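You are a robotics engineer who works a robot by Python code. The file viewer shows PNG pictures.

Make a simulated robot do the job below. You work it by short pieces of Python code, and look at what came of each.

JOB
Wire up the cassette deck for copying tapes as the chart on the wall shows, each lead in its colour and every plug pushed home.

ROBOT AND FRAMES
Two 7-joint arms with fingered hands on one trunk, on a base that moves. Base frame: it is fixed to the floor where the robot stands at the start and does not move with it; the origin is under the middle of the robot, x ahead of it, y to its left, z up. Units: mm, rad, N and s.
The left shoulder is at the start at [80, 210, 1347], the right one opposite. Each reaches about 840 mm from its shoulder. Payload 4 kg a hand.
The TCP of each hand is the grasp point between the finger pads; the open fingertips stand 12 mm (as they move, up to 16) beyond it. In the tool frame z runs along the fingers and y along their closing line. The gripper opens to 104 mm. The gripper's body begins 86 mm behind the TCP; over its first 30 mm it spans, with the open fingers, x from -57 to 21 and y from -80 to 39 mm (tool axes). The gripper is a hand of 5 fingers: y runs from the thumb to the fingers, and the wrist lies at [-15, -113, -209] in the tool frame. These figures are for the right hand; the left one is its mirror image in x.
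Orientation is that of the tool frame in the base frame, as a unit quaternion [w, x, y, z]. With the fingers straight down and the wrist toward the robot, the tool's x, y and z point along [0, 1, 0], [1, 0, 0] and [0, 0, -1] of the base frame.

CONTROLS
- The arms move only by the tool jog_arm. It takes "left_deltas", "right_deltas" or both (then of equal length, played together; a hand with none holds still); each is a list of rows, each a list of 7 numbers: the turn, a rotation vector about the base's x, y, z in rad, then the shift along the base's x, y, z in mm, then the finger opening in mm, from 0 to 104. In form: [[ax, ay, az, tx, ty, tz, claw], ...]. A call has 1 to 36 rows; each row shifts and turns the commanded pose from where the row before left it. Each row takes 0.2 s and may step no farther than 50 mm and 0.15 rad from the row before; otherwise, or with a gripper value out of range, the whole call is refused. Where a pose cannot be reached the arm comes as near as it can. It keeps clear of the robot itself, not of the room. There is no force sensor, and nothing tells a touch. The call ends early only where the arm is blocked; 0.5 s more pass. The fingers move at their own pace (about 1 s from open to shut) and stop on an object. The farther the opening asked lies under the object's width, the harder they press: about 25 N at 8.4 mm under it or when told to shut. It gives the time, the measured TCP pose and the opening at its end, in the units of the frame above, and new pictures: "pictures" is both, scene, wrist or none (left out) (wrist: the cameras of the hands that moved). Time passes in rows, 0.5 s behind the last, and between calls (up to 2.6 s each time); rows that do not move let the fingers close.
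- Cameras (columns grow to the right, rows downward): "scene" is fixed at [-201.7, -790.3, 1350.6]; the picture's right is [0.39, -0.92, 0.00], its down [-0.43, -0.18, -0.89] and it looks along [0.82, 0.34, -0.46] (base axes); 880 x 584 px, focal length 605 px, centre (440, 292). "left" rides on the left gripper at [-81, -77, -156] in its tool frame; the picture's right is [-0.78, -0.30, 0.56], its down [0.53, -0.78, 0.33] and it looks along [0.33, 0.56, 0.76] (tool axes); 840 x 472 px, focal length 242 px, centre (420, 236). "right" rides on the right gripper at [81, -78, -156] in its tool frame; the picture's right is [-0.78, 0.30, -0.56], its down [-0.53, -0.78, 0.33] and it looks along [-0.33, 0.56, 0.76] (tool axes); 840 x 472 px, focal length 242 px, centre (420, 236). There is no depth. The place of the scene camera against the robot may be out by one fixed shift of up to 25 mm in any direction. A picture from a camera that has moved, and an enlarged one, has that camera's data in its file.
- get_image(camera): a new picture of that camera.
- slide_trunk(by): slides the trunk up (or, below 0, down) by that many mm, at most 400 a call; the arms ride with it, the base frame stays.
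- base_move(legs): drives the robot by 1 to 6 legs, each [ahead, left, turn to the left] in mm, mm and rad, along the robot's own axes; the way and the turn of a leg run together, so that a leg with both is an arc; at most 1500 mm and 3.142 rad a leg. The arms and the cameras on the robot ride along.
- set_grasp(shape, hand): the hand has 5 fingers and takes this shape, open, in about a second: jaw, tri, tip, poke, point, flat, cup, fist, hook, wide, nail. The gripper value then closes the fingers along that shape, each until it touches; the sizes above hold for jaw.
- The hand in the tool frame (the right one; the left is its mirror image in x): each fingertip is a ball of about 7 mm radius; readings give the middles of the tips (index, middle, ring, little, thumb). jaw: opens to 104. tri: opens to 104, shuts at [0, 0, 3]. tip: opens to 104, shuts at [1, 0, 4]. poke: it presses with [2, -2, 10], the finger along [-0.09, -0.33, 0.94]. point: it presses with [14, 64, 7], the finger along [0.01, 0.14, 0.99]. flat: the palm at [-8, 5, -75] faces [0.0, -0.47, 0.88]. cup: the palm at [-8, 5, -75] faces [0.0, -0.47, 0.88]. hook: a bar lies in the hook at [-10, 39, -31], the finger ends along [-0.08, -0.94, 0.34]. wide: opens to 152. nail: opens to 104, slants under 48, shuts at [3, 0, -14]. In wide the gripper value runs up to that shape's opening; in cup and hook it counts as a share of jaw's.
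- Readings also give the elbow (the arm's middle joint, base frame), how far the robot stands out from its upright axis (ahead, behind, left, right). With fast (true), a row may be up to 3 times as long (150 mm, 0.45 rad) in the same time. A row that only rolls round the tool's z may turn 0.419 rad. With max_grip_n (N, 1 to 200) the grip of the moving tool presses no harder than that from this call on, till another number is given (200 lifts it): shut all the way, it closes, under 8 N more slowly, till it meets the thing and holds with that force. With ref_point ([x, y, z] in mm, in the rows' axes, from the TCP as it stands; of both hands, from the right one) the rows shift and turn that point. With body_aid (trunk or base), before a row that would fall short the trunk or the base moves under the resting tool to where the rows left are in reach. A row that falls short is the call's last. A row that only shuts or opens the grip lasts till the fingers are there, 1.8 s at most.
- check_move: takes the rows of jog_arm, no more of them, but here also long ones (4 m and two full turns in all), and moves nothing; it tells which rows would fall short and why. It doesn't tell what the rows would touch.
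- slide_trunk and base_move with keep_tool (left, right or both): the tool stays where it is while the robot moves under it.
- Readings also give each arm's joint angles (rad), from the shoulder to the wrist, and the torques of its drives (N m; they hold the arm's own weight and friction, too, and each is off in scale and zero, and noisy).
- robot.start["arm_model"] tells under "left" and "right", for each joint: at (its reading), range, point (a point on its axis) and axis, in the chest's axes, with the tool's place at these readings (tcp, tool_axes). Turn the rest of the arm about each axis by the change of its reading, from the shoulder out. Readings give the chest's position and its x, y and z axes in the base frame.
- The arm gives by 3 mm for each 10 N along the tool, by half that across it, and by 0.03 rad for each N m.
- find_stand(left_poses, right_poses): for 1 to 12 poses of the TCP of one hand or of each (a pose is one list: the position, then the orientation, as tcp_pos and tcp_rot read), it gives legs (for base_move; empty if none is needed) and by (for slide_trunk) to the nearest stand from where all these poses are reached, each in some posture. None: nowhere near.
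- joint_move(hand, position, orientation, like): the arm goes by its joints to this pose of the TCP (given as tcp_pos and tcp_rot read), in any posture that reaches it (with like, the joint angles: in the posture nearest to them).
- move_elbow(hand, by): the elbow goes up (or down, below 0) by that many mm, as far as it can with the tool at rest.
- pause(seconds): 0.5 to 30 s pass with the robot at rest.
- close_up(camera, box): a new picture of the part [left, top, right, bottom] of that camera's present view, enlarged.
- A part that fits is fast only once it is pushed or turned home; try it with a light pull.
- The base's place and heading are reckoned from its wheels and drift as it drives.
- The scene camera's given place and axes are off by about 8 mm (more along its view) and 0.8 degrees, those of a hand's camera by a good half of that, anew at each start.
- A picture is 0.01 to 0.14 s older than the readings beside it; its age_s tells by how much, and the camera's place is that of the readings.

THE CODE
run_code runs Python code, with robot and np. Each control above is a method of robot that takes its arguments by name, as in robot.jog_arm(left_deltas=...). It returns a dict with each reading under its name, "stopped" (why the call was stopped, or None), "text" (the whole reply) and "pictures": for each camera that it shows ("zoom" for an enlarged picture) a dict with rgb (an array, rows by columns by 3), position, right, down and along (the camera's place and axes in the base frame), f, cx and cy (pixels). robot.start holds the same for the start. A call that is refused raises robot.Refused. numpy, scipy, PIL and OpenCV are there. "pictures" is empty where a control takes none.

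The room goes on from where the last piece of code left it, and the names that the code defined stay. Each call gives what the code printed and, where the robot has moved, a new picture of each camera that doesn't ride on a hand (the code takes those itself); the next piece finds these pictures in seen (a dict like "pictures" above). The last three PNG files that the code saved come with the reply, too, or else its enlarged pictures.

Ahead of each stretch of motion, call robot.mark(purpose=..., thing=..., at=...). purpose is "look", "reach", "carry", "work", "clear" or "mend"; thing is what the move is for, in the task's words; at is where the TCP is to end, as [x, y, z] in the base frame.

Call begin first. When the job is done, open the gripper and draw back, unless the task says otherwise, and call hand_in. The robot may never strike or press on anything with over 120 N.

Request:
begin()

```text
The code runs in /workdir/runs/start0.
time_s: 0.0
left_tcp_pos: [566.9, -84.6, 1098.9]
left_tcp_rot: [-0.002, 0.708, 0.706, 0.0]
left_gripper_width: 103.7
left_shape: jaw
left_fingertips: [[-5.2, 58.0, 2.7], [10.8, 58.9, 4.3], [27.8, 60.3, -0.5], [42.5, 57.5, -18.7], [0.5, -59.2, 1.6]]
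left_joint angles: [-0.529, 0.881, -0.201, 1.236, -0.243, -1.592, 0.628]
left_joint torques: [0.28, 13.51, 0.84, 4.99, -0.55, 0.63, 0.09]
left_elbow: [272.9, 106.3, 1138.8]
right_tcp_pos: [338.6, -359.0, 1088.9]
right_tcp_rot: [-0.002, 0.707, 0.707, 0.001]
right_gripper_width: 103.6
right_shape: jaw
right_fingertips: [[6.4, 58.2, 2.8], [-9.7, 58.5, 4.0], [-27.9, 59.0, -0.7], [-43.0, 57.2, -19.5], [0.1, -58.7, 1.5]]
right_joint angles: [0.59, 0.237, 0.281, 2.253, 0.461, -1.995, -0.581]
right_joint torques: [-0.29, 6.04, 0.06, 2.72, 0.42, 0.65, 0.03]
right_elbow: [125.1, -237.8, 1053.3]
trunk travel left (down, up): [-722.0, 118.0]
robot x, y, heading: [0.7, -0.7, -0.001]
stands out: [643.0, 270.0, 297.0, 423.0]
chest position: [2.6, -1.6, 1346.6]
chest axes: [[1.0, 0.0, -0.0022], [0.0, 1.0, 0.0011], [0.0022, -0.0011, 1.0]]
at 0 s; pictures: scene
```

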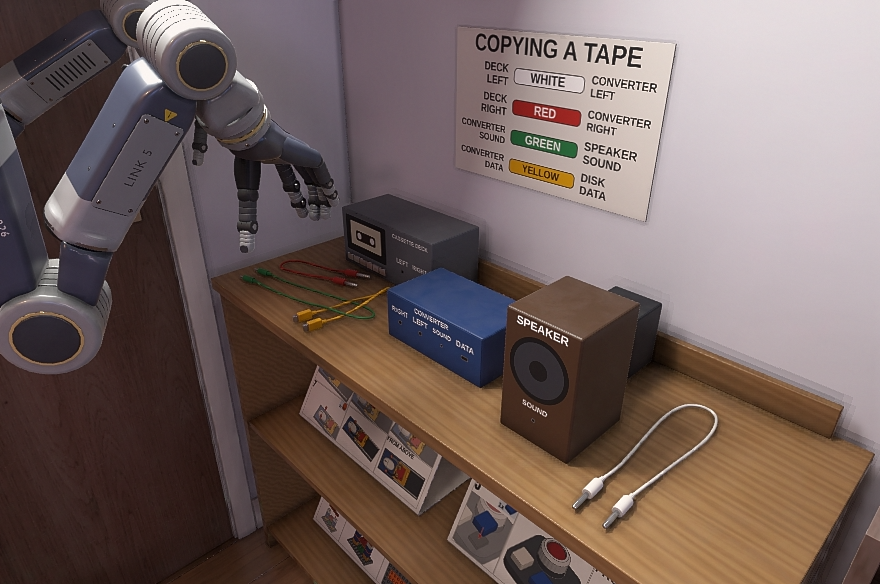

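```python
import json
from PIL import Image
s=robot.start
print(s.keys())
print(s['text'])
print(json.dumps(s['arm_model'],default=str))
p=s['pictures']['scene']
print({k:v for k,v in p.items() if k!='rgb'})
L=robot.get_image(camera='left'); R=robot.get_image(camera='right')
for r in (L,R):
    for k,p in r['pictures'].items():
        print(k,{a:b for a,b in p.items() if a!='rgb'})
        Image.fromarray(p['rgb']).save(k+'.png')
z=robot.close_up(camera='scene',box=[220,180,520,380])
print(z['text'])
Image.fromarray(z['pictures']['zoom']['rgb']).save('z.png')
```

```text
dict_keys(['stopped', 'text', 'time_s', 'left_tcp_pos', 'left_tcp_rot', 'left_gripper_width', 'left_shape', 'left_fingertips', 'left_joint angles', 'left_joint torques', 'left_elbow', 'right_tcp_pos', 'right_tcp_rot', 'right_gripper_width', 'right_shape', 'right_fingertips', 'right_joint angles', 'right_joint torques', 'right_elbow', 'trunk travel left (down, up)', 'robot x, y, heading', 'stands out', 'chest position', 'chest axes', 'pictures', 'arm_model'])
time_s: 0.0
left_tcp_pos: [566.9, -84.6, 1098.9]
left_tcp_rot: [-0.002, 0.708, 0.706, 0.0]
left_gripper_width: 103.7
left_shape: jaw
left_fingertips: [[-5.2, 58.0, 2.7], [10.8, 58.9, 4.3], [27.8, 60.3, -0.5], [42.5, 57.5, -18.7], [0.5, -59.2, 1.6]]
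left_joint angles: [-0.529, 0.881, -0.201, 1.236, -0.243, -1.592, 0.628]
left_joint torques: [0.28, 13.51, 0.84, 4.99, -0.55, 0.63, 0.09]
left_elbow: [272.9, 106.3, 1138.8]
right_tcp_pos: [338.6, -359.0, 1088.9]
right_tcp_rot: [-0.002, 0.707, 0.707, 0.001]
right_gripper_width: 103.6
right_shape: jaw
right_fingertips: [[6.4, 58.2, 2.8], [-9.7, 58.5, 4.0], [-27.9, 59.0, -0.7], [-43.0, 57.2, -19.5], [0.1, -58.7, 1.5]]
right_joint angles: [0.59, 0.237, 0.281, 2.253, 0.461, -1.995, -0.581]
right_joint torques: [-0.29, 6.04, 0.06, 2.72, 0.42, 0.65, 0.03]
right_elbow: [125.1, -237.8, 1053.3]
trunk travel left (down, up): [-722.0, 118.0]
robot x, y, heading: [0.7, -0.7, -0.001]
stands out: [643.0, 270.0, 297.0, 423.0]
chest position: [2.6, -1.6, 1346.6]
chest axes: [[1.0, 0.0, -0.0022], [0.0, 1.0, 0.0011], [0.0022, -0.0011, 1.0]]
{"left": {"at": [-0.52814, 0.88069, -0.20159, 1.23587, -0.2426, -1.59191, 0.62797], "range": [[-1.8675, 1.8675], [-1.15192, 2.16421], [-2.56563, 2.56563], [0.03491, 2.56563], [-2.86234, 2.86234], [-2.00713, 2.00713], [-3.00197, 3.00197]], "point": [[76.8, 211.6, 70.0], [77.0, 211.5, 0.0], [137.1, 176.5, -57.1], [268.5, 104.4, -205.5], [319.4, 52.2, -140.0], [448.2, -67.6, -36.7], [490.5, -67.7, -92.5]], "axis": [[-0.0022, 0.0011, 1.0], [-0.504, -0.8637, -0.0002], [-0.6675, 0.3893, 0.6348], [-0.6035, -0.7822, -0.1548], [-0.6314, 0.5873, -0.5063], [-0.4688, -0.8092, -0.3541], [-0.6043, 0.0014, 0.7968]], "slides": [false, false, false, false, false, false, false], "tcp": [562.3, -82.9, -245.5], "tool_axes": [[0.0009, 1.0, -0.001], [1.0, -0.0009, 0.0031], [0.0031, -0.0011, -1.0]]}, "right": {"at": [0.5901, 0.23684, 0.28135, 2.25287, 0.46094, -1.99509, -0.58102], "range": [[-1.8675, 1.8675], [-1.15192, 2.16421], [-2.56563, 2.56563], [0.03491, 2.56563], [-2.86234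, 2.86234], [-2.00713, 2.00713], [-3.00197, 3.00197]], "point": [[76.8, -208.4, 70.5], [77.0, -208.5, 0.5], [94.7, -220.3, -86.9], [123.7, -233.0, -295.5], [147.1, -269.4, -207.5], [220.1, -371.2, -46.5], [262.4, -371.3, -102.3]], "axis": [[0.0022, -0.0011, -1.0], [-0.5565, -0.8309, -0.0003], [0.1971, -0.1316, -0.9715], [-0.7587, -0.6481, -0.0661], [0.3578, -0.4993, 0.7891], [-0.4374, -0.8362, -0.3308], [0.6046, -0.0012, -0.7965]], "slides": [false, false, false, false, false, false, false], "tcp": [334.3, -356.5, -255.4], "tool_axes": [[0.0003, 1.0, -0.0012], [1.0, -0.0003, 0.0035], [0.0035, -0.0012, -1.0]]}}
{'position': array([-201.7, -790.3, 1350.6]), 'right': array([ 0.3865, -0.9223,  0.    ]), 'down': array([-0.4265, -0.1788, -0.8866]), 'along': array([ 0.8177,  0.3427, -0.4624]), 'f': 604.7, 'cx': 440.0, 'cy': 292.0, 'age_s': 0.118}
left {'position': array([ 489.9, -167.2, 1254.7]), 'right': array([-0.2971, -0.7756, -0.557 ]), 'down': array([-0.7768,  0.5355, -0.3313]), 'along': array([ 0.5552,  0.3342, -0.7616]), 'f': 242.2, 'cx': 420.0, 'cy': 236.0, 'age_s': 0.106}
right {'position': array([ 261.1, -278.8, 1244.5]), 'right': array([ 0.2967, -0.7778,  0.5541]), 'down': array([-0.7775, -0.5337, -0.3327]), 'along': array([ 0.5544, -0.3321, -0.7631]), 'f': 242.2, 'cx': 420.0, 'cy': 236.0, 'age_s': 0.109}
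2.92 times; it has an f, cx and cy of its own
at 0 s; pictures: left.png, right.png, z.png
```

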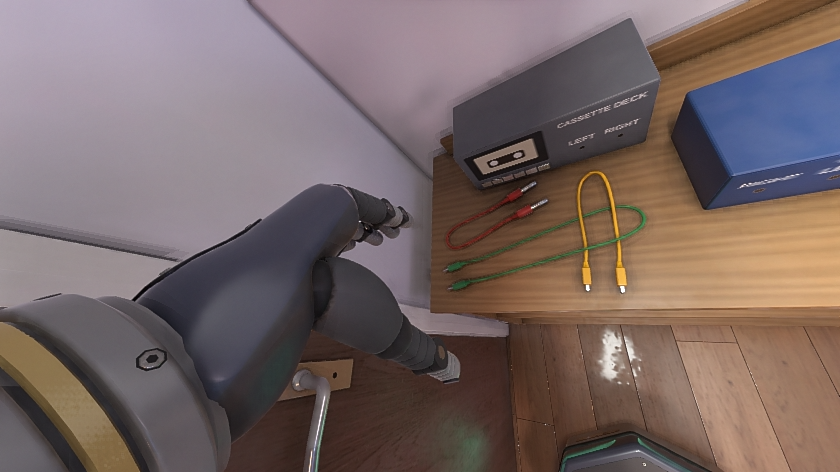

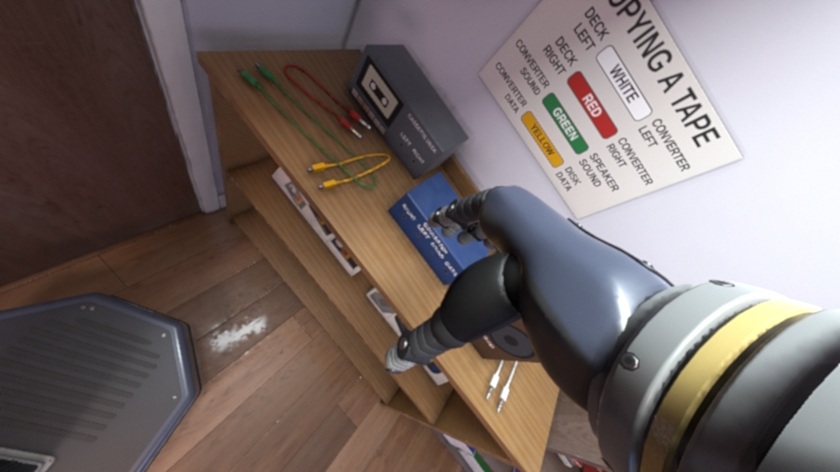

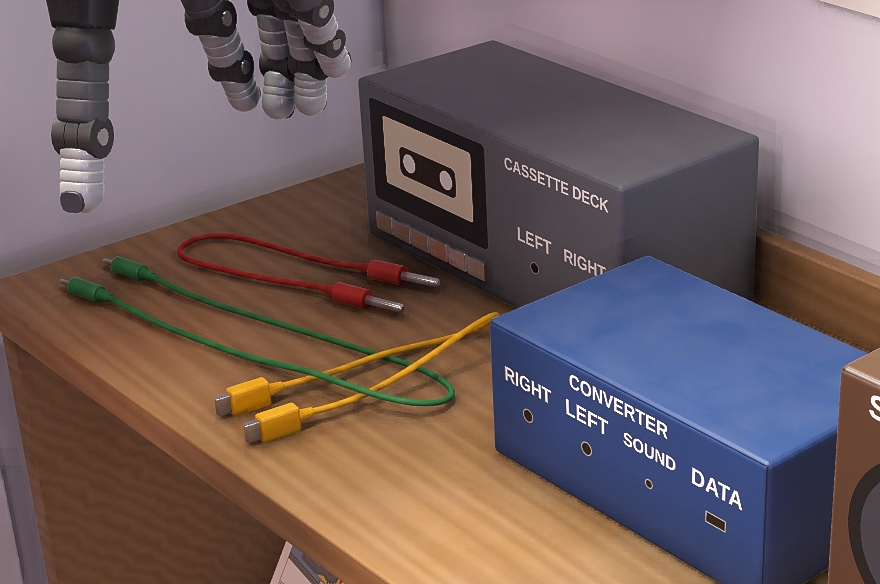

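```python
def zoom(cam,box,name=None):
    z=robot.close_up(camera=cam,box=list(box))
    p=z['pictures']['zoom']
    if name: Image.fromarray(p['rgb']).save(name)
    return p
P0=s['pictures']['scene']; PL0=L['pictures']['left']; PR0=R['pictures']['right']
z1=zoom('scene',[430,10,730,230],'z1.png')
z2=zoom('scene',[470,260,740,540],'z2.png')
z3=zoom('left',[420,120,700,320],'z3.png')
print({k:v for k,v in z3.items() if k!='rgb'}, z3['rgb'].shape)
```

```text
{'position': array([ 489.9, -167.2, 1254.7]), 'right': array([-0.2971, -0.7756, -0.557 ]), 'down': array([-0.7768,  0.5355, -0.3313]), 'along': array([ 0.5552,  0.3342, -0.7616]), 'f': 571.6, 'cx': 89.6, 'cy': 273.8, 'age_s': 0.106} (472, 840, 3)
at 0 s; pictures: z1.png, z2.png, z3.png
```

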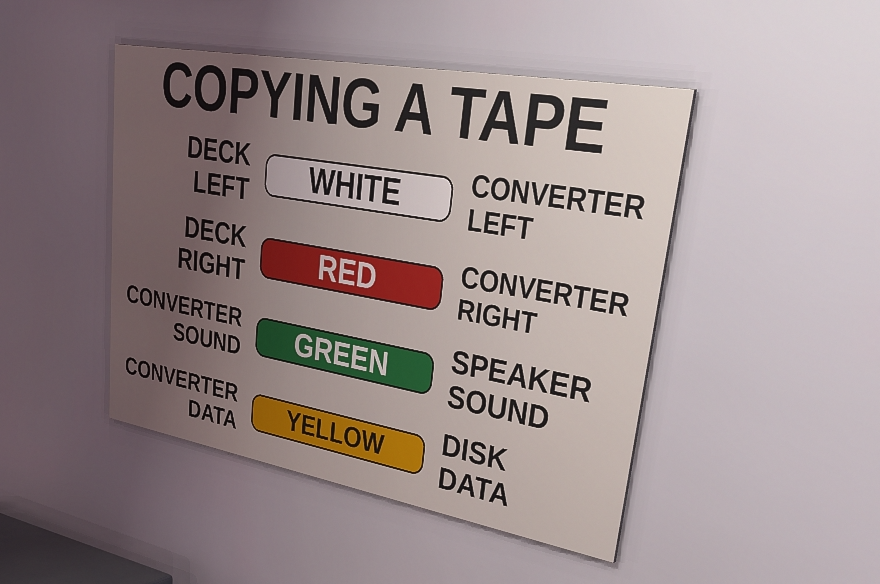

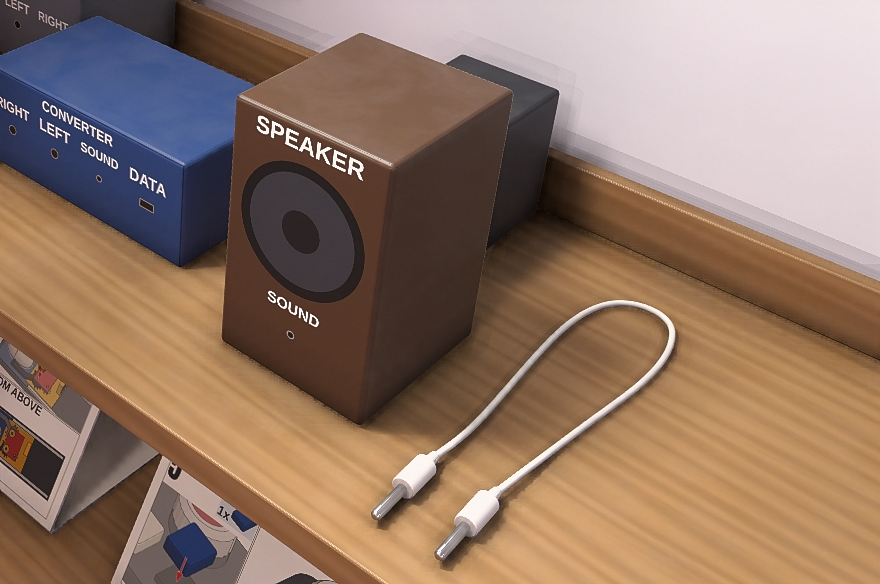

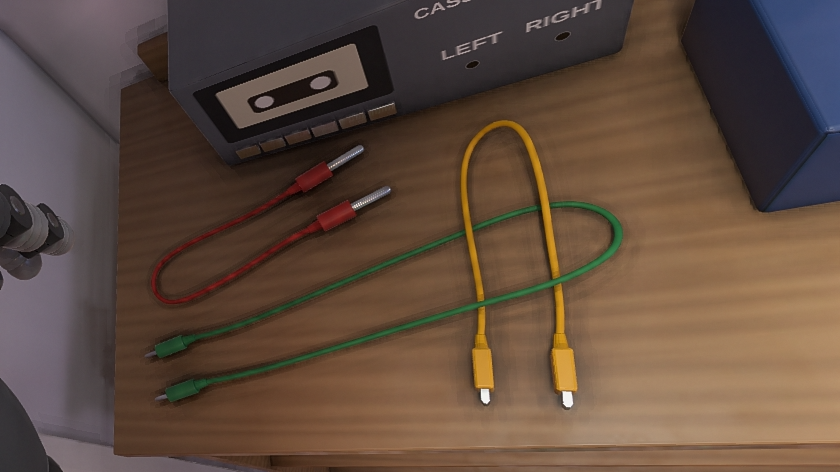

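```python
z4=zoom('left',[620,0,840,230],'z1.png')
z5=zoom('right',[220,30,480,220],'z2.png')
z6=zoom('right',[360,160,600,430],'z3.png')
for z in (z4,z5,z6): print(z['f'],z['cx'],z['cy'])
```

```text
497.1 -21.9 484.3
601.7 593.9 511.7
423.4 315.1 132.9
at 0 s; pictures: z1.png, z2.png, z3.png
```

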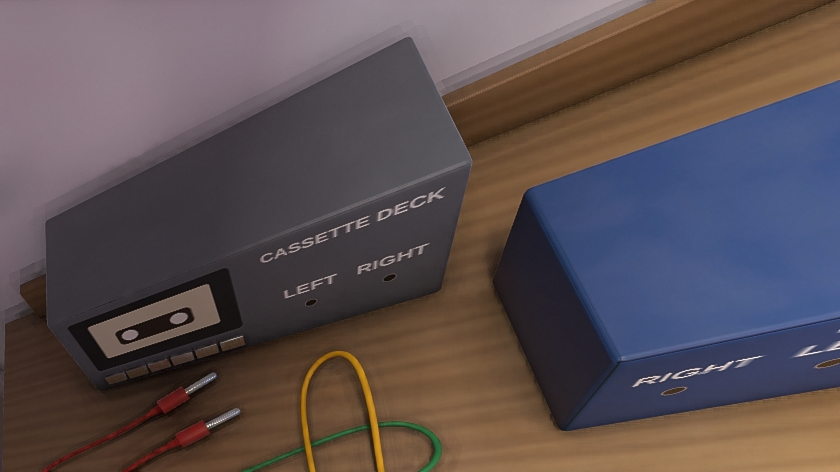

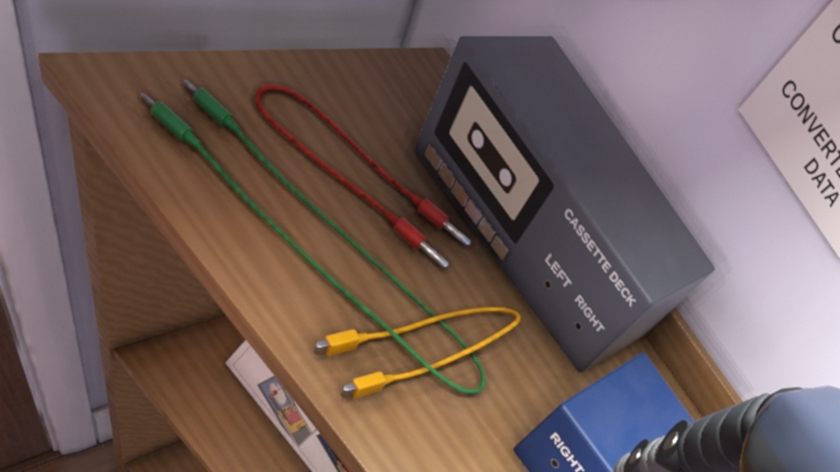

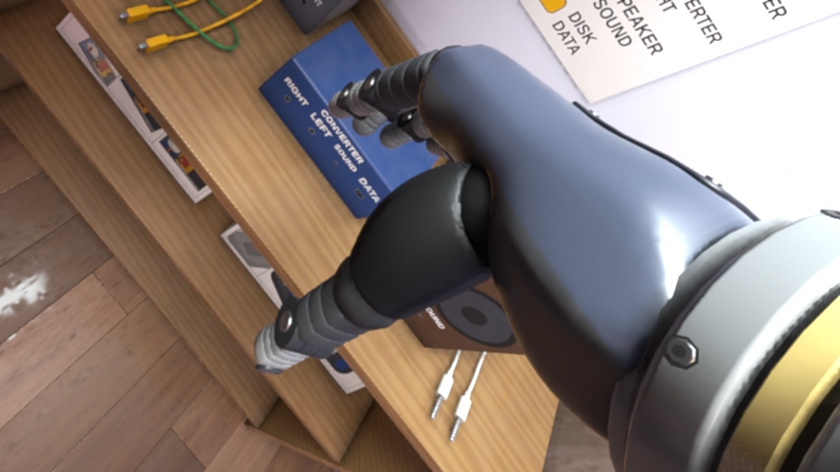

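```python
from scipy.spatial.transform import Rotation as Rot
def ray(p,uv):
    d=np.array(p['along'])+np.array(p['right'])*(uv[0]-p['cx'])/p['f']+np.array(p['down'])*(uv[1]-p['cy'])/p['f']
    return np.array(p['position'],float),d/np.linalg.norm(d)
def proj(p,X):
    v=np.array(X,float)-p['position']
    z=v@p['along']
    return np.array([p['cx']+p['f']*(v@p['right'])/z,p['cy']+p['f']*(v@p['down'])/z]).T
def tri(*obs):
    A=np.zeros((3,3));b=np.zeros(3);rs=[]
    for p,uv in obs:
        o,d=ray(p,uv);M=np.eye(3)-np.outer(d,d);A+=M;b+=M@o;rs.append((o,M))
    X=np.linalg.solve(A,b)
    return X,[round(float(np.linalg.norm(M@(X-o))),1) for o,M in rs]
def onz(p,uv,z):
    o,d=ray(p,uv);return o+d*(z-o[2])/d[2]
def onx(p,uv,x):
    o,d=ray(p,uv);return o+d*(x-o[0])/d[0]
np.set_printoptions(precision=1,suppress=True,linewidth=150)
zS=z['pictures']['zoom'] if 'pictures' in z else None
zS=zoom('scene',[220,180,520,380]); zL=z3
pts={
'deckLEFT':[(zS,(534.5,268)),(z4,(311.5,302)),(z5,(548,284.5))],
'deckRIGHT':[(z2,(17,24)),(z4,(390,278)),(z5,(578,325.5))],
'convRIGHT':[(zS,(528,415)),(z4,(674,391)),(z6,(288,99))],
'convLEFT':[(zS,(586.5,448.5)),(z4,(830,363)),(z6,(312,131.5))],
'convDATA':[(zS,(715,521)),(z6,(359,194.5))],
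'deckTFR':[(zS,(622,190)),(z4,(470,161)),(z5,(652,303))],
'deckTBR':[(zS,(758,136)),(z4,(411,38)),(z5,(713,268))],
'convTFL':[(zS,(492,322)),(z4,(619,360)),(z5,(562,405))],
'convBFL':[(zS,(496,450)),(z4,(563,430)),(z5,(515,448))],
'tableFL':[(P0,(212,278)),(zL,(114,455)),(z5,(40,54))],
'red1tip':[(zS,(439,283)),(zL,(363,149)),(z5,(469,243))],
'red2tip':[(zS,(403,309)),(zL,(390,190)),(z5,(447,266))],
'gr1tip':[(zS,(103,262)),(zL,(146,355)),(z5,(185,82))],
'gr2tip':[(zS,(60,283)),(zL,(156,398)),(z5,(142,95))],
'ye1tip':[(zS,(218,406)),(zL,(486,404)),(z5,(316,349))],
'ye2tip':[(zS,(247,434)),(zL,(568,407)),(z5,(343,392))],
'wh1tip':[(z2,(374,517)),(z6,(432,417))],
'wh2tip':[(z2,(439,558)),(z6,(452,440))],
}
for k,o in pts.items():
    print(k,*tri(*o), tri(*o[1:])[0] if len(o)>2 else '')
```

```text
deckLEFT [ 743.5 -318.9  847.4] [4.0, 3.4, 1.5] [ 749.6 -321.6  842.9]
deckRIGHT [ 697.1 -350.   876.1] [11.2, 11.2, 10.1] [ 727.  -366.1  845.9]
convRIGHT [ 566.6 -400.1  848.6] [3.2, 1.8, 1.6] [ 568.4 -401.9  847.4]
convLEFT [ 546.8 -445.2  848.6] [3.3, 2.0, 1.4] [ 548.4 -447.   847.9]
convDATA [ 506.3 -534.1  849. ] [2.3, 2.3] 
deckTFR [ 712.8 -395.6  929.3] [4.6, 3.9, 1.0] [ 717.  -398.3  928. ]
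deckTBR [ 823.5 -442.8  931. ] [3.3, 4.2, 0.9] [ 826.1 -444.4  931.1]
convTFL [ 582.5 -371.4  894.7] [3.5, 2.3, 1.2] [ 584.1 -372.8  894.7]
convBFL [ 582.1 -371.   810.8] [4.1, 1.4, 2.8] [ 583.3 -371.9  812.5]
tableFL [640.   67.4 803.9] [1.1, 3.4, 4.0] [643.   71.  797.6]
red1tip [ 756.4 -237.4  814.2] [2.8, 1.9, 1.5] [ 760.6 -238.6  810.7]
red2tip [ 713.1 -233.8  813.2] [2.9, 1.8, 2.2] [ 717.7 -235.1  808.6]
gr1tip [703.    5.3 807.1] [3.4, 2.0, 3.3] [709.9   8.1 798.3]
gr2tip [663.7  11.8 806.8] [3.0, 1.6, 3.2] [668.7  14.1 799.6]
ye1tip [ 551.1 -197.4  815.1] [1.6, 1.1, 2.2] [ 552.8 -197.9  811.8]
ye2tip [ 531.5 -231.6  814.8] [1.9, 0.7, 1.8] [ 532.7 -232.3  813.2]
wh1tip [ 317.4 -739.9  816.3] [3.5, 3.5] 
wh2tip [ 303.1 -777.4  816.8] [3.9, 3.9]
at 0 s; pictures: 011_zoom.png
```

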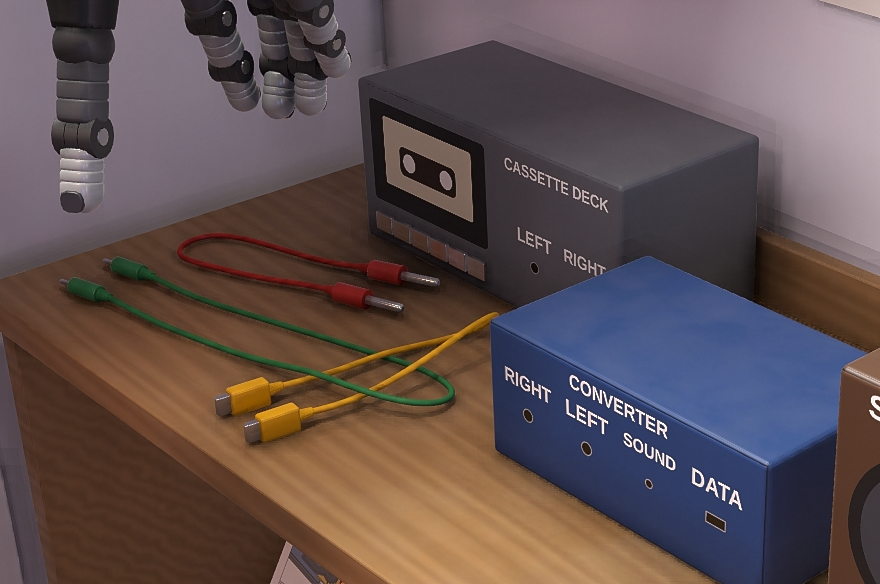

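```python
def zc(cam,c,k=6,name=None):
    W,H=(880,584) if cam=='scene' else (840,472)
    w,h=W/k,H/k
    l=min(max(c[0]-w/2,0),W-w); t=min(max(c[1]-h/2,0),H-h)
    return zoom(cam,[l,t,l+w,t+h],name)
a1=zc('left',(605,275),6,'z1.png')
a2=zc('left',(500,205),6,'z2.png')
a3=zc('left',(480,275),6,'z3.png')
for z in (a1,a2,a3): print(z['f'],z['cx'],z['cy'])
```

```text
1453.3 -690.0 2.0
1453.3 -60.0 422.0
1453.3 60.0 2.0
at 0 s; pictures: z1.png, z2.png, z3.png
```

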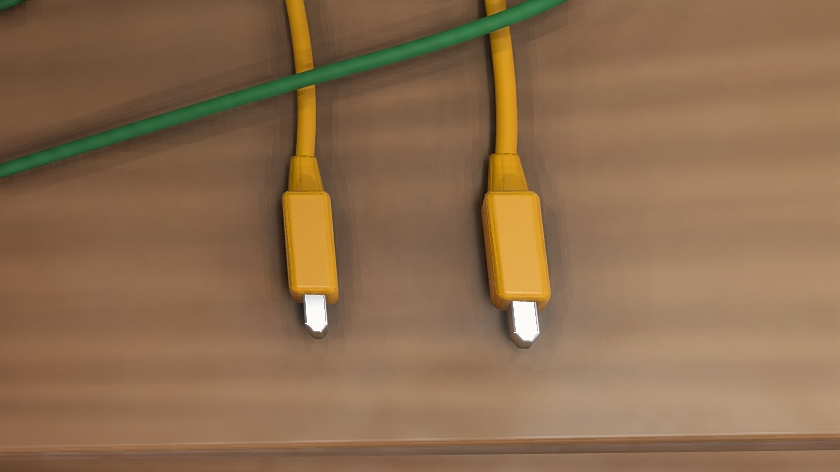

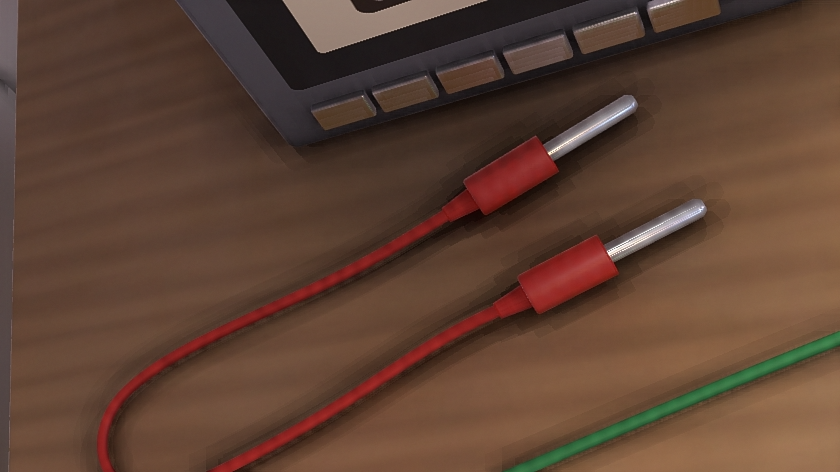

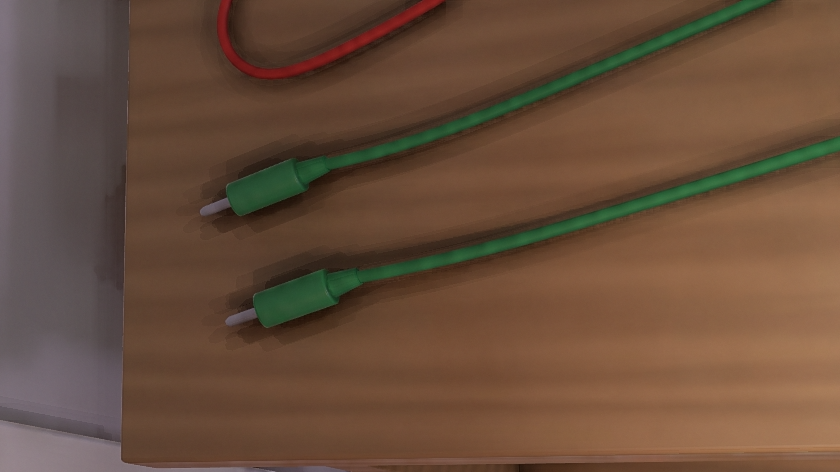

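```python
b1=zc('scene',(305,295),6,'z1.png')
b2=zc('scene',(440,340),6,'z2.png')
b3=zc('scene',(580,480),5,'z3.png')
for z in (b1,b2,b3): print(z['f'],z['cx'],z['cy'])
```

```text
3625.7 1249.4 274.0
3625.7 440.0 4.2
3023.5 -260.0 -648.0
at 0 s; pictures: z1.png, z2.png, z3.png
```

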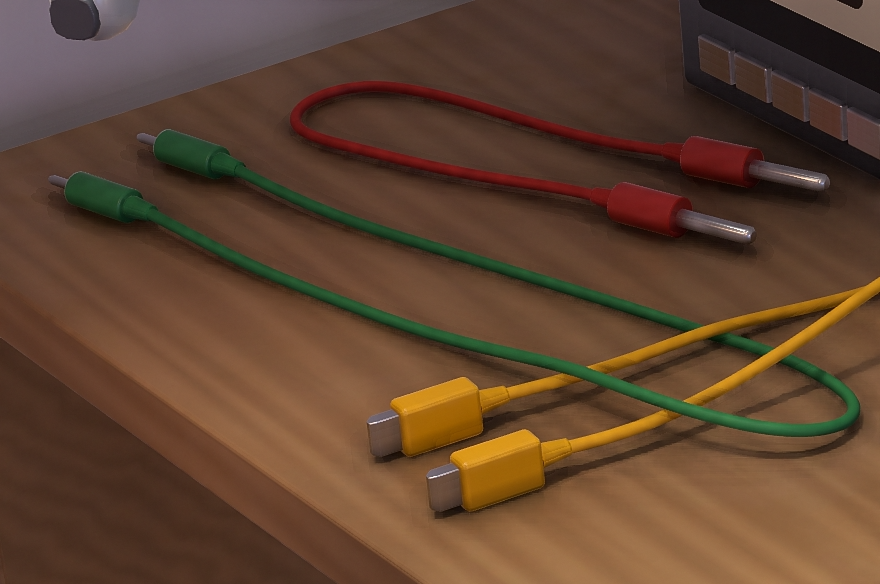

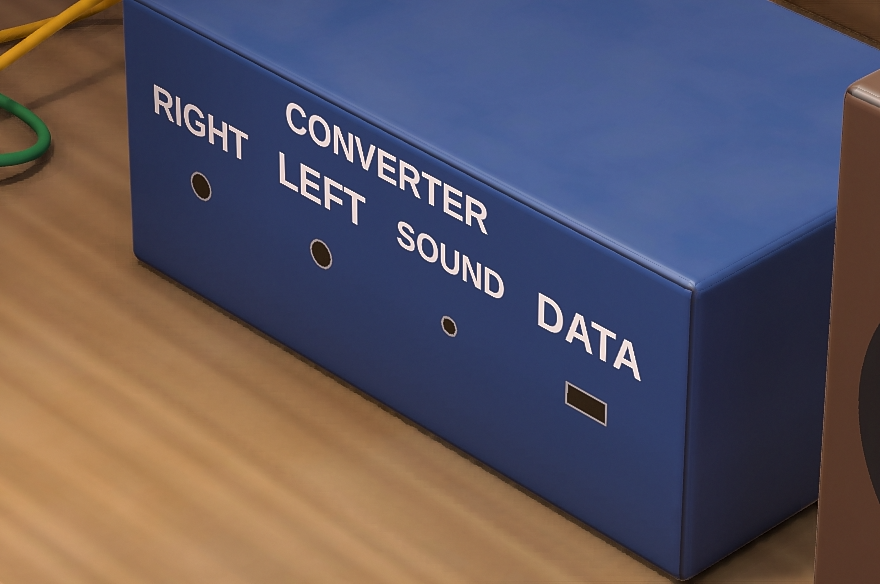

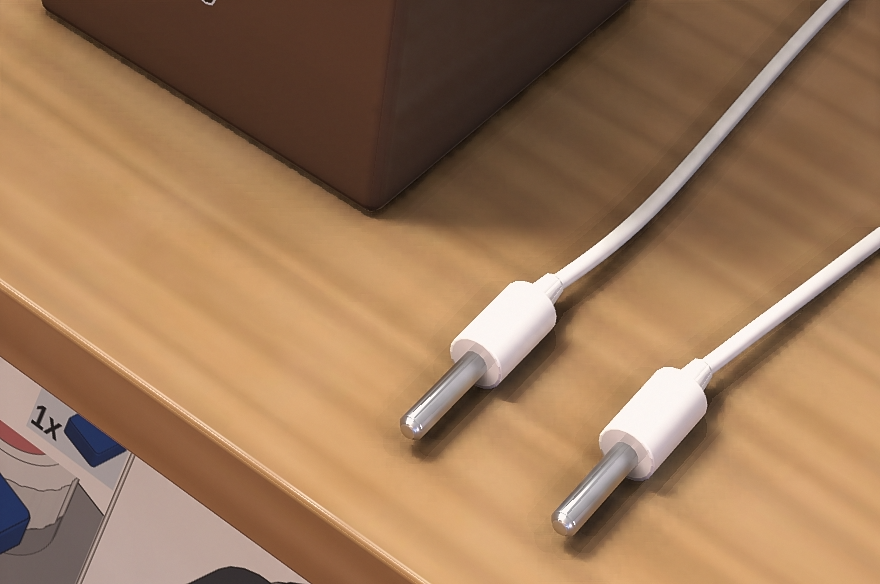

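```python
c1=zc('left',(605,120),5,'z1.png')
c2=zc('left',(770,170),5,'z2.png')
c3=zc('scene',(400,245),5,'z3.png')
for z in (c1,c2,c3): print(z['f'],z['cx'],z['cy'])
```

```text
1211.0 -505.0 816.0
1211.0 -1260.0 566.0
3023.5 640.0 527.0
at 0 s; pictures: z1.png, z2.png, z3.png
```

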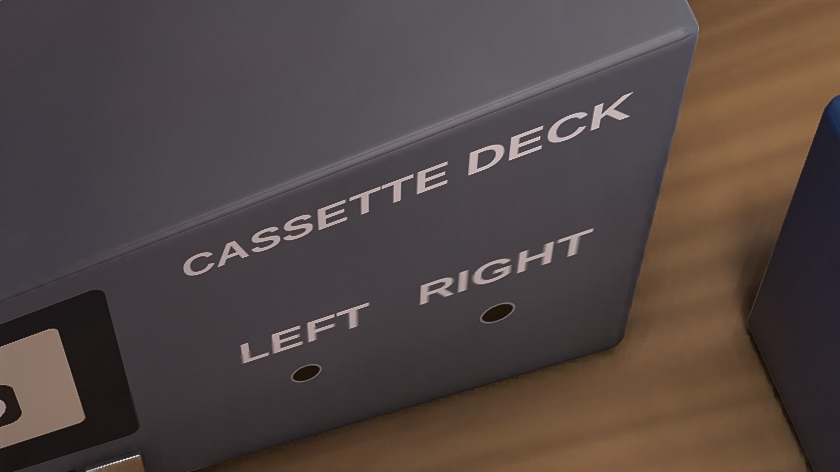

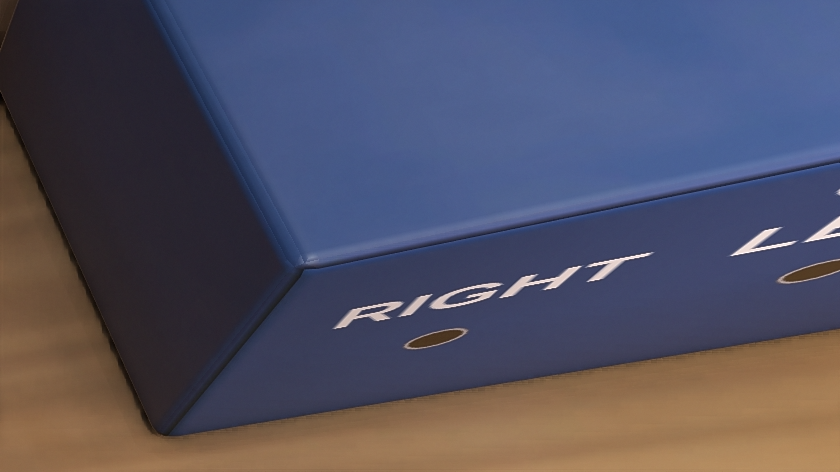

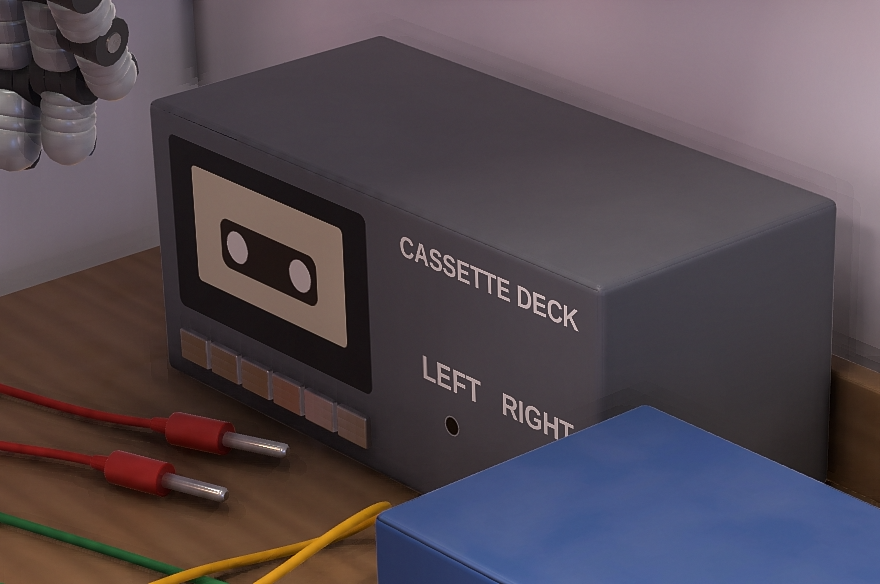

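```python
d1=zc('right',(385,135),5,'z1.png')
d2=zc('right',(430,240),5,'z2.png')
d3=zc('right',(510,370),5,'z3.png')
for z in (d1,d2,d3): print(z['f'],z['cx'],z['cy'])
```

```text
1211.0 595.0 741.0
1211.0 370.0 216.0
1211.0 -30.0 -434.0
at 0 s; pictures: z1.png, z2.png, z3.png
```

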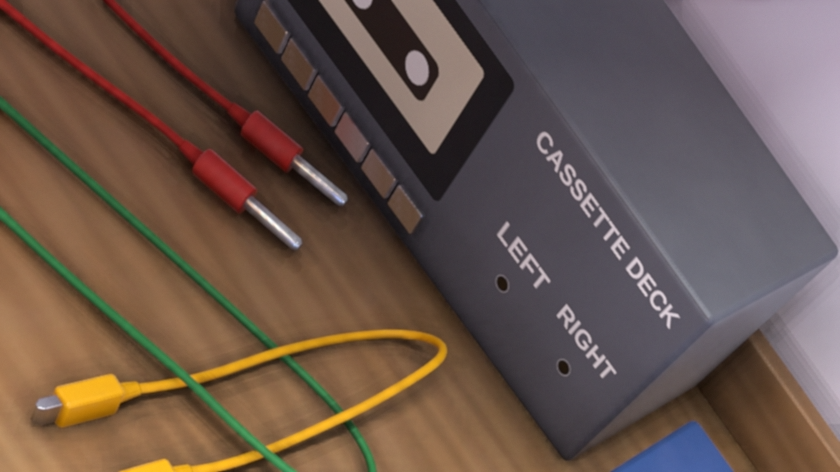

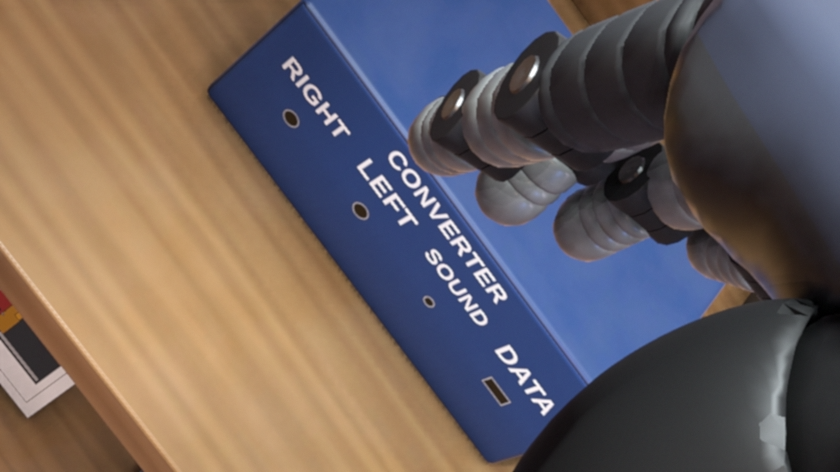

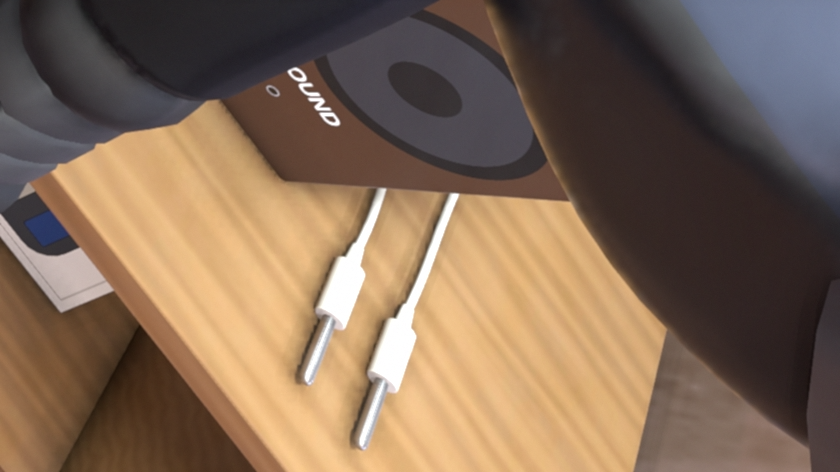

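```python
from scipy.optimize import least_squares
import cv2
def tag(cam,*ps):
    for p in ps: p['cam']=cam
tag('scene',P0,zS,z1,z2,b1,b2,b3,c3); tag('left',PL0,z3,z4,a1,a2,a3,c1,c2); tag('right',PR0,z5,z6,d1,d2,d3)
_zoom0=zoom
def zoom(cam,box,name=None):
    z=robot.close_up(camera=cam,box=[float(b) for b in box]); p=z['pictures']['zoom']; p['cam']=cam
    if name: Image.fromarray(p['rgb']).save(name)
    return p
CAL={'scene':np.zeros(6),'left':np.zeros(6),'right':np.zeros(6)}
def cor(p,d=None):
    if d is None: d=CAL[p['cam']]
    R=np.array([p['right'],p['down'],p['along']]).T
    U,_,Vt=np.linalg.svd(R);R=U@Vt
    R2=R@Rot.from_rotvec(d[3:]).as_matrix()
    q=dict(p);q['position']=p['position']+R@d[:3];q['right'],q['down'],q['along']=R2.T
    return q
OBS=[]
def ob(n,*l):
    for p,uv in l: OBS.append((n,p,np.array(uv,float)))
ob('dL',(c3,(452.5,426)),(c1,(306,373.5)),(d1,(502.5,284)))
ob('dR',(c1,(497.5,312.5)),(d1,(563.5,367.5)))
ob('cR',(b2,(201.5,186)),(c2,(436,338.5)),(d2,(291,118.5)))
ob('cL',(b2,(321,254)),(c2,(814,271)),(d2,(360.5,210.5)))
ob('cS',(b2,(449,326)),(d2,(429,301.5)))
ob('cD',(b2,(586,403.5)),(d2,(496.5,391.5)))
ob('sS',(z2,(290.5,335)),(d3,(272.5,91)))
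ob('spk',(z2,(301,232.5)),(d3,(425,89)))
ob('reelR',(c3,(300,276)),(z4,(179,318)),(d1,(417,68)))
ob('reelL',(c3,(237,247)),(z4,(130,335)),(z5,(477,139)))
ob('deckK',(c3,(578,331)),(c1,(629,118)),(d1,(670,329)))
ob('red1tip',(b1,(829,183)),(a2,(636,100)),(d1,(346,203)))
ob('red2tip',(b1,(754,235)),(a2,(705,206)),(d1,(299,247)))
ob('gr1tip',(b1,(137,136)),(a3,(200,212)),(z5,(185,82)))
ob('gr2tip',(b1,(49,179)),(a3,(225,322)),(z5,(142,95)))
ob('wh1tip',(b3,(409,429)),(d3,(306,383)))
ob('wh2tip',(b3,(561,526)),(d3,(360,448)))
ob('tableFL',(P0,(212,278)),(a3,(122,459)),(z5,(40,54)))
ob('convTFL',(c3,(377,518)),(c2,(303,266)),(d2,(305,2)))
def ba(OBS,extra=None,verbose=True):
    names=sorted({o[0] for o in OBS}); idx={n:i for i,n in enumerate(names)}
    X0=np.array([tri(*[(cor(p),uv) for m,p,uv in OBS if m==n])[0] for n in names])
    cams=['scene','left','right']
    sig={'scene':np.array([15,15,15,.01,.01,.01]),'left':np.array([3,3,3,.006,.006,.006]),'right':np.array([3,3,3,.006,.006,.006])}
    def res(x,raw=False):
        D={c:x[6*i:6*i+6] for i,c in enumerate(cams)}; X=x[18:].reshape(-1,3)
        r=[];cache={}
        for n,p,uv in OBS:
            if id(p) not in cache: cache[id(p)]=cor(p,D[p['cam']])
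            q=cache[id(p)]
            dist=np.linalg.norm(X[idx[n]]-q['position'])
            r.append((proj(q,X[idx[n]])-uv)/q['f']*dist/0.5)
        if raw: return r
        r=list(np.concatenate(r))
        for c in cams: r+=list(D[c]/sig[c])
        if extra: r+=list(extra({n:X[i] for n,i in idx.items()}))
        return np.array(r)
    x0=np.concatenate([CAL[c] for c in cams]+[X0.ravel()])
    so=least_squares(res,x0,loss='soft_l1',x_scale=np.concatenate([sig[c] for c in cams]+[np.ones(X0.size)]))
    for i,c in enumerate(cams): CAL[c]=so.x[6*i:6*i+6]
    X={n:so.x[18+3*i:21+3*i] for n,i in idx.items()}
    rr=res(so.x,True)
    if verbose:
        for c in cams: print(c,CAL[c][:3],np.degrees(CAL[c][3:]).round(2).tolist())
        for n in names: print(n,X[n],[round(float(np.linalg.norm(r))*.5,1) for o,r in zip(OBS,rr) if o[0]==n])
    return X
def extra(X):
    r=[(X[k][2]-X['cR'][2])/0.3 for k in ('cL','cS','cD')]+[(X['dL'][2]-X['dR'][2])/.3,(X['reelL'][2]-X['reelR'][2])/.5]
    r+=[(X[k][2]-X['red1tip'][2])/1.5 for k in ('red2tip','wh1tip','wh2tip')]
    return r
LM=ba(OBS,extra)
```

```text
scene [-1.2 -8.2 -3.5] [-0.12, 0.19, -0.1]
left [2.5 1.6 3.1] [0.06, 0.15, -0.27]
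right [ 2.2 -1.4 -2.5] [0.08, -0.21, 0.24]
cD [ 509.  -534.1  852.1] [0.0, 0.0]
cL [ 548.3 -444.1  852. ] [0.2, 0.1, 0.0]
cR [ 567.5 -399.3  852.1] [0.1, 0.1, 0.1]
cS [ 528.6 -489.   852.1] [0.1, 0.1]
convTFL [ 582.2 -370.2  899.1] [0.3, 0.0, 0.3]
dL [ 742.8 -318.9  851.6] [0.1, 0.1, 0.1]
dR [ 723.5 -364.1  851.7] [0.2, 0.3]
deckK [ 714.2 -384.7  914.7] [0.1, 0.2, 0.5]
gr1tip [696.5  -0.7 818.5] [0.6, 0.3, 0.3]
gr2tip [658.    5.9 818.1] [0.5, 0.2, 0.2]
red1tip [ 754.6 -239.1  820. ] [0.2, 0.2, 0.2]
red2tip [ 710.9 -234.8  819.9] [0.5, 0.2, 0.2]
reelL [ 796.  -196.1  886. ] [0.2, 0.1, 0.2]
reelR [ 779.8 -234.3  886. ] [0.2, 0.1, 0.2]
sS [ 410.8 -665.6  851.6] [0.1, 0.1]
spk [ 411.3 -666.1  928.3] [0.0, 0.0]
tableFL [635.9  61.1 813.4] [1.8, 0.1, 0.2]
wh1tip [ 318.4 -740.1  820. ] [0.1, 0.1]
wh2tip [ 304.2 -776.6  819.7] [0.1, 0.1]
at 0 s; pictures: none, as the robot has not moved
```

```python
U=LM['cD']-LM['cR'];U[2]=0;U/=np.linalg.norm(U);V=np.array([-U[1],U[0],0]);Z=np.array([0,0,1.])
ZT=812.3
O=LM['cR'].copy();O[2]=ZT
def T(X): X=np.array(X)-O; return np.array([X@U,X@V,X@Z])
def B(u,v,h): return O+u*U+v*V+h*Z
print(U.round(4).tolist(),V.round(4).tolist(),np.degrees(np.arctan2(V[1],V[0])))
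for k in LM: print(k,T(LM[k]))
S=cor(P0);cz2=cor(z2)
def tz(p,uv,h=0): return T(onz(cor(p),uv,ZT+h))
print('conv BFL',tz(b2,(134,256)),'BFR',tz(b2,(682,582)),'TFR',tz(b2,(694,289),87),'TBL',tz(c3,(644,405),87))
print('spk BFL',tz(z2,(222,340)),'BFR',tz(z2,(360,422)),'BBR',tz(z2,(471,334)))
for h in (170,180,190): print(h,'spk TFR',tz(z2,(393,165),h),'TFL',tz(z2,(237,97),h),'TBL',tz(z2,(361,33),h),'TBR',tz(z2,(513,91),h))
print('disk BBR',tz(z2,(541,208)))
for h in (100,110,120,130): print(h,'disk TBR',tz(z2,(559,90),h),'TBL',tz(z2,(463,54),h))
print('deck BFR',tz(c1,(622,345)),'BFL',tz(a2,(296,146)),'TFR',tz(c3,(603,291),120),'TBR',tz(c3,(835,202),120))
print('front edge',tz(b3,(0,283)),tz(b3,(420,578)),tz(a1,(400,443)),'back right',tz(P0,(873,455)))
print('robot',T([0,0,ZT]),'cam',T(P0['position']))
def topview(ps,u0,u1,v0,v1,h=0,sc=1.0):
    uu,vv=np.meshgrid(np.arange(u0,u1,1/sc),np.arange(v1,v0,-1/sc))
    X=O+uu[...,None]*U+vv[...,None]*V+h*Z
    q=cor(ps);d=X-q['position'];zz=d@q['along']
    mx=(q['cx']+q['f']*(d@q['right'])/zz-.5).astype('f');my=(q['cy']+q['f']*(d@q['down'])/zz-.5).astype('f')
    mx[zz<=0]=-1
    im=cv2.remap(q['rgb'],mx,my,cv2.INTER_CUBIC).copy()
    st=50 if sc<3 else 10
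    for u in range(int(np.ceil(u0/st)*st),int(u1),st):
        x=int((u-u0)*sc);im[:,x]=im[:,x]*.6+np.array([0,255,255])*.4;cv2.putText(im,str(u),(x+1,10),0,.33,(255,255,0),1)
    for v in range(int(np.ceil(v0/st)*st),int(v1),st):
        y=min(int((v1-v)*sc),len(im)-1);im[y]=im[y]*.6+np.array([0,255,255])*.4;cv2.putText(im,str(v),(1,y-2),0,.33,(255,255,0),1)
    return im
Image.fromarray(topview(P0,-550,700,-150,350,3)).save('z1.png')
Image.fromarray(topview(PL0,-550,100,-150,250,3,1.6)).save('z2.png')
```

```text
[-0.3983, -0.9173, 0.0] [0.9173, -0.3983, 0.0] -23.471961433017015
cD [147.    0.   39.8]
cL [48.8  0.2 39.7]
cR [ 0.   0.  39.8]
cS [97.8  0.1 39.8]
convTFL [-32.5   1.9  86.8]
dL [-143.6  128.7   39.3]
dR [-94.4 129.   39.4]
deckK [-71.8 128.7 102.4]
gr1tip [-416.9  -40.5    6.2]
gr2tip [-407.7  -78.4    5.8]
red1tip [-221.4  107.8    7.7]
red2tip [-208.    66.     7.6]
reelL [-277.3  128.7   73.7]
reelR [-235.9  129.    73.7]
sS [306.8 -37.7  39.3]
spk [307.  -37.1 116. ]
tableFL [-449.5 -120.7    1.1]
wh1tip [411.8 -92.8   7.7]
wh2tip [451.  -91.2   7.4]
conv BFL [-35.4   3.4   0. ] BFR [178.1   3.4   0. ] TFR [179.1   2.2  87. ] TBL [-33.9 125.3  87. ]
spk BFL [251.  -34.7   0. ] BFR [359.1 -31.5   0. ] BBR [361.6  90.    0. ]
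170 spk TFR [346.8 -12.  170. ] TFL [235.1 -15.3 170. ] TBL [234.9 114.4 170. ] TBR [348.7 115.2 170. ]
180 spk TFR [355.2 -26.2 180. ] TFL [246.5 -29.5 180. ] TBL [246.3  96.8 180. ] TBR [357.   97.5 180. ]
190 spk TFR [363.6 -40.5 190. ] TFL [257.9 -43.6 190. ] TBL [257.6  79.1 190. ] TBR [365.4  79.9 190. ]
disk BBR [318.8 260.9   0. ]
100 disk TBR [312.9 264.8 100. ] TBL [232.2 264.7 100. ]
110 disk TBR [320.8 246.5 110. ] TBL [241.9 246.5 110. ]
120 disk TBR [328.6 228.3 120. ] TBL [251.5 228.2 120. ]
130 disk TBR [336.5 210.1 130. ] TBL [261.2 210.  130. ]
deck BFR [-60.3 131.7   0. ] BFL [-332.9  131.5    0. ] TFR [-62.4 132.3 120. ] TBR [-64.  255.9 120. ]
front edge [ 311.8 -120.4    0. ] [ 434.5 -119.5    0. ] [-166.6 -120.6    0. ] back right [624.9 265.7   0. ]
robot [-140.2 -679.6    0. ] cam [ 665.1 -549.8  538.3]
at 0 s; pictures: z1.png, z2.png
```

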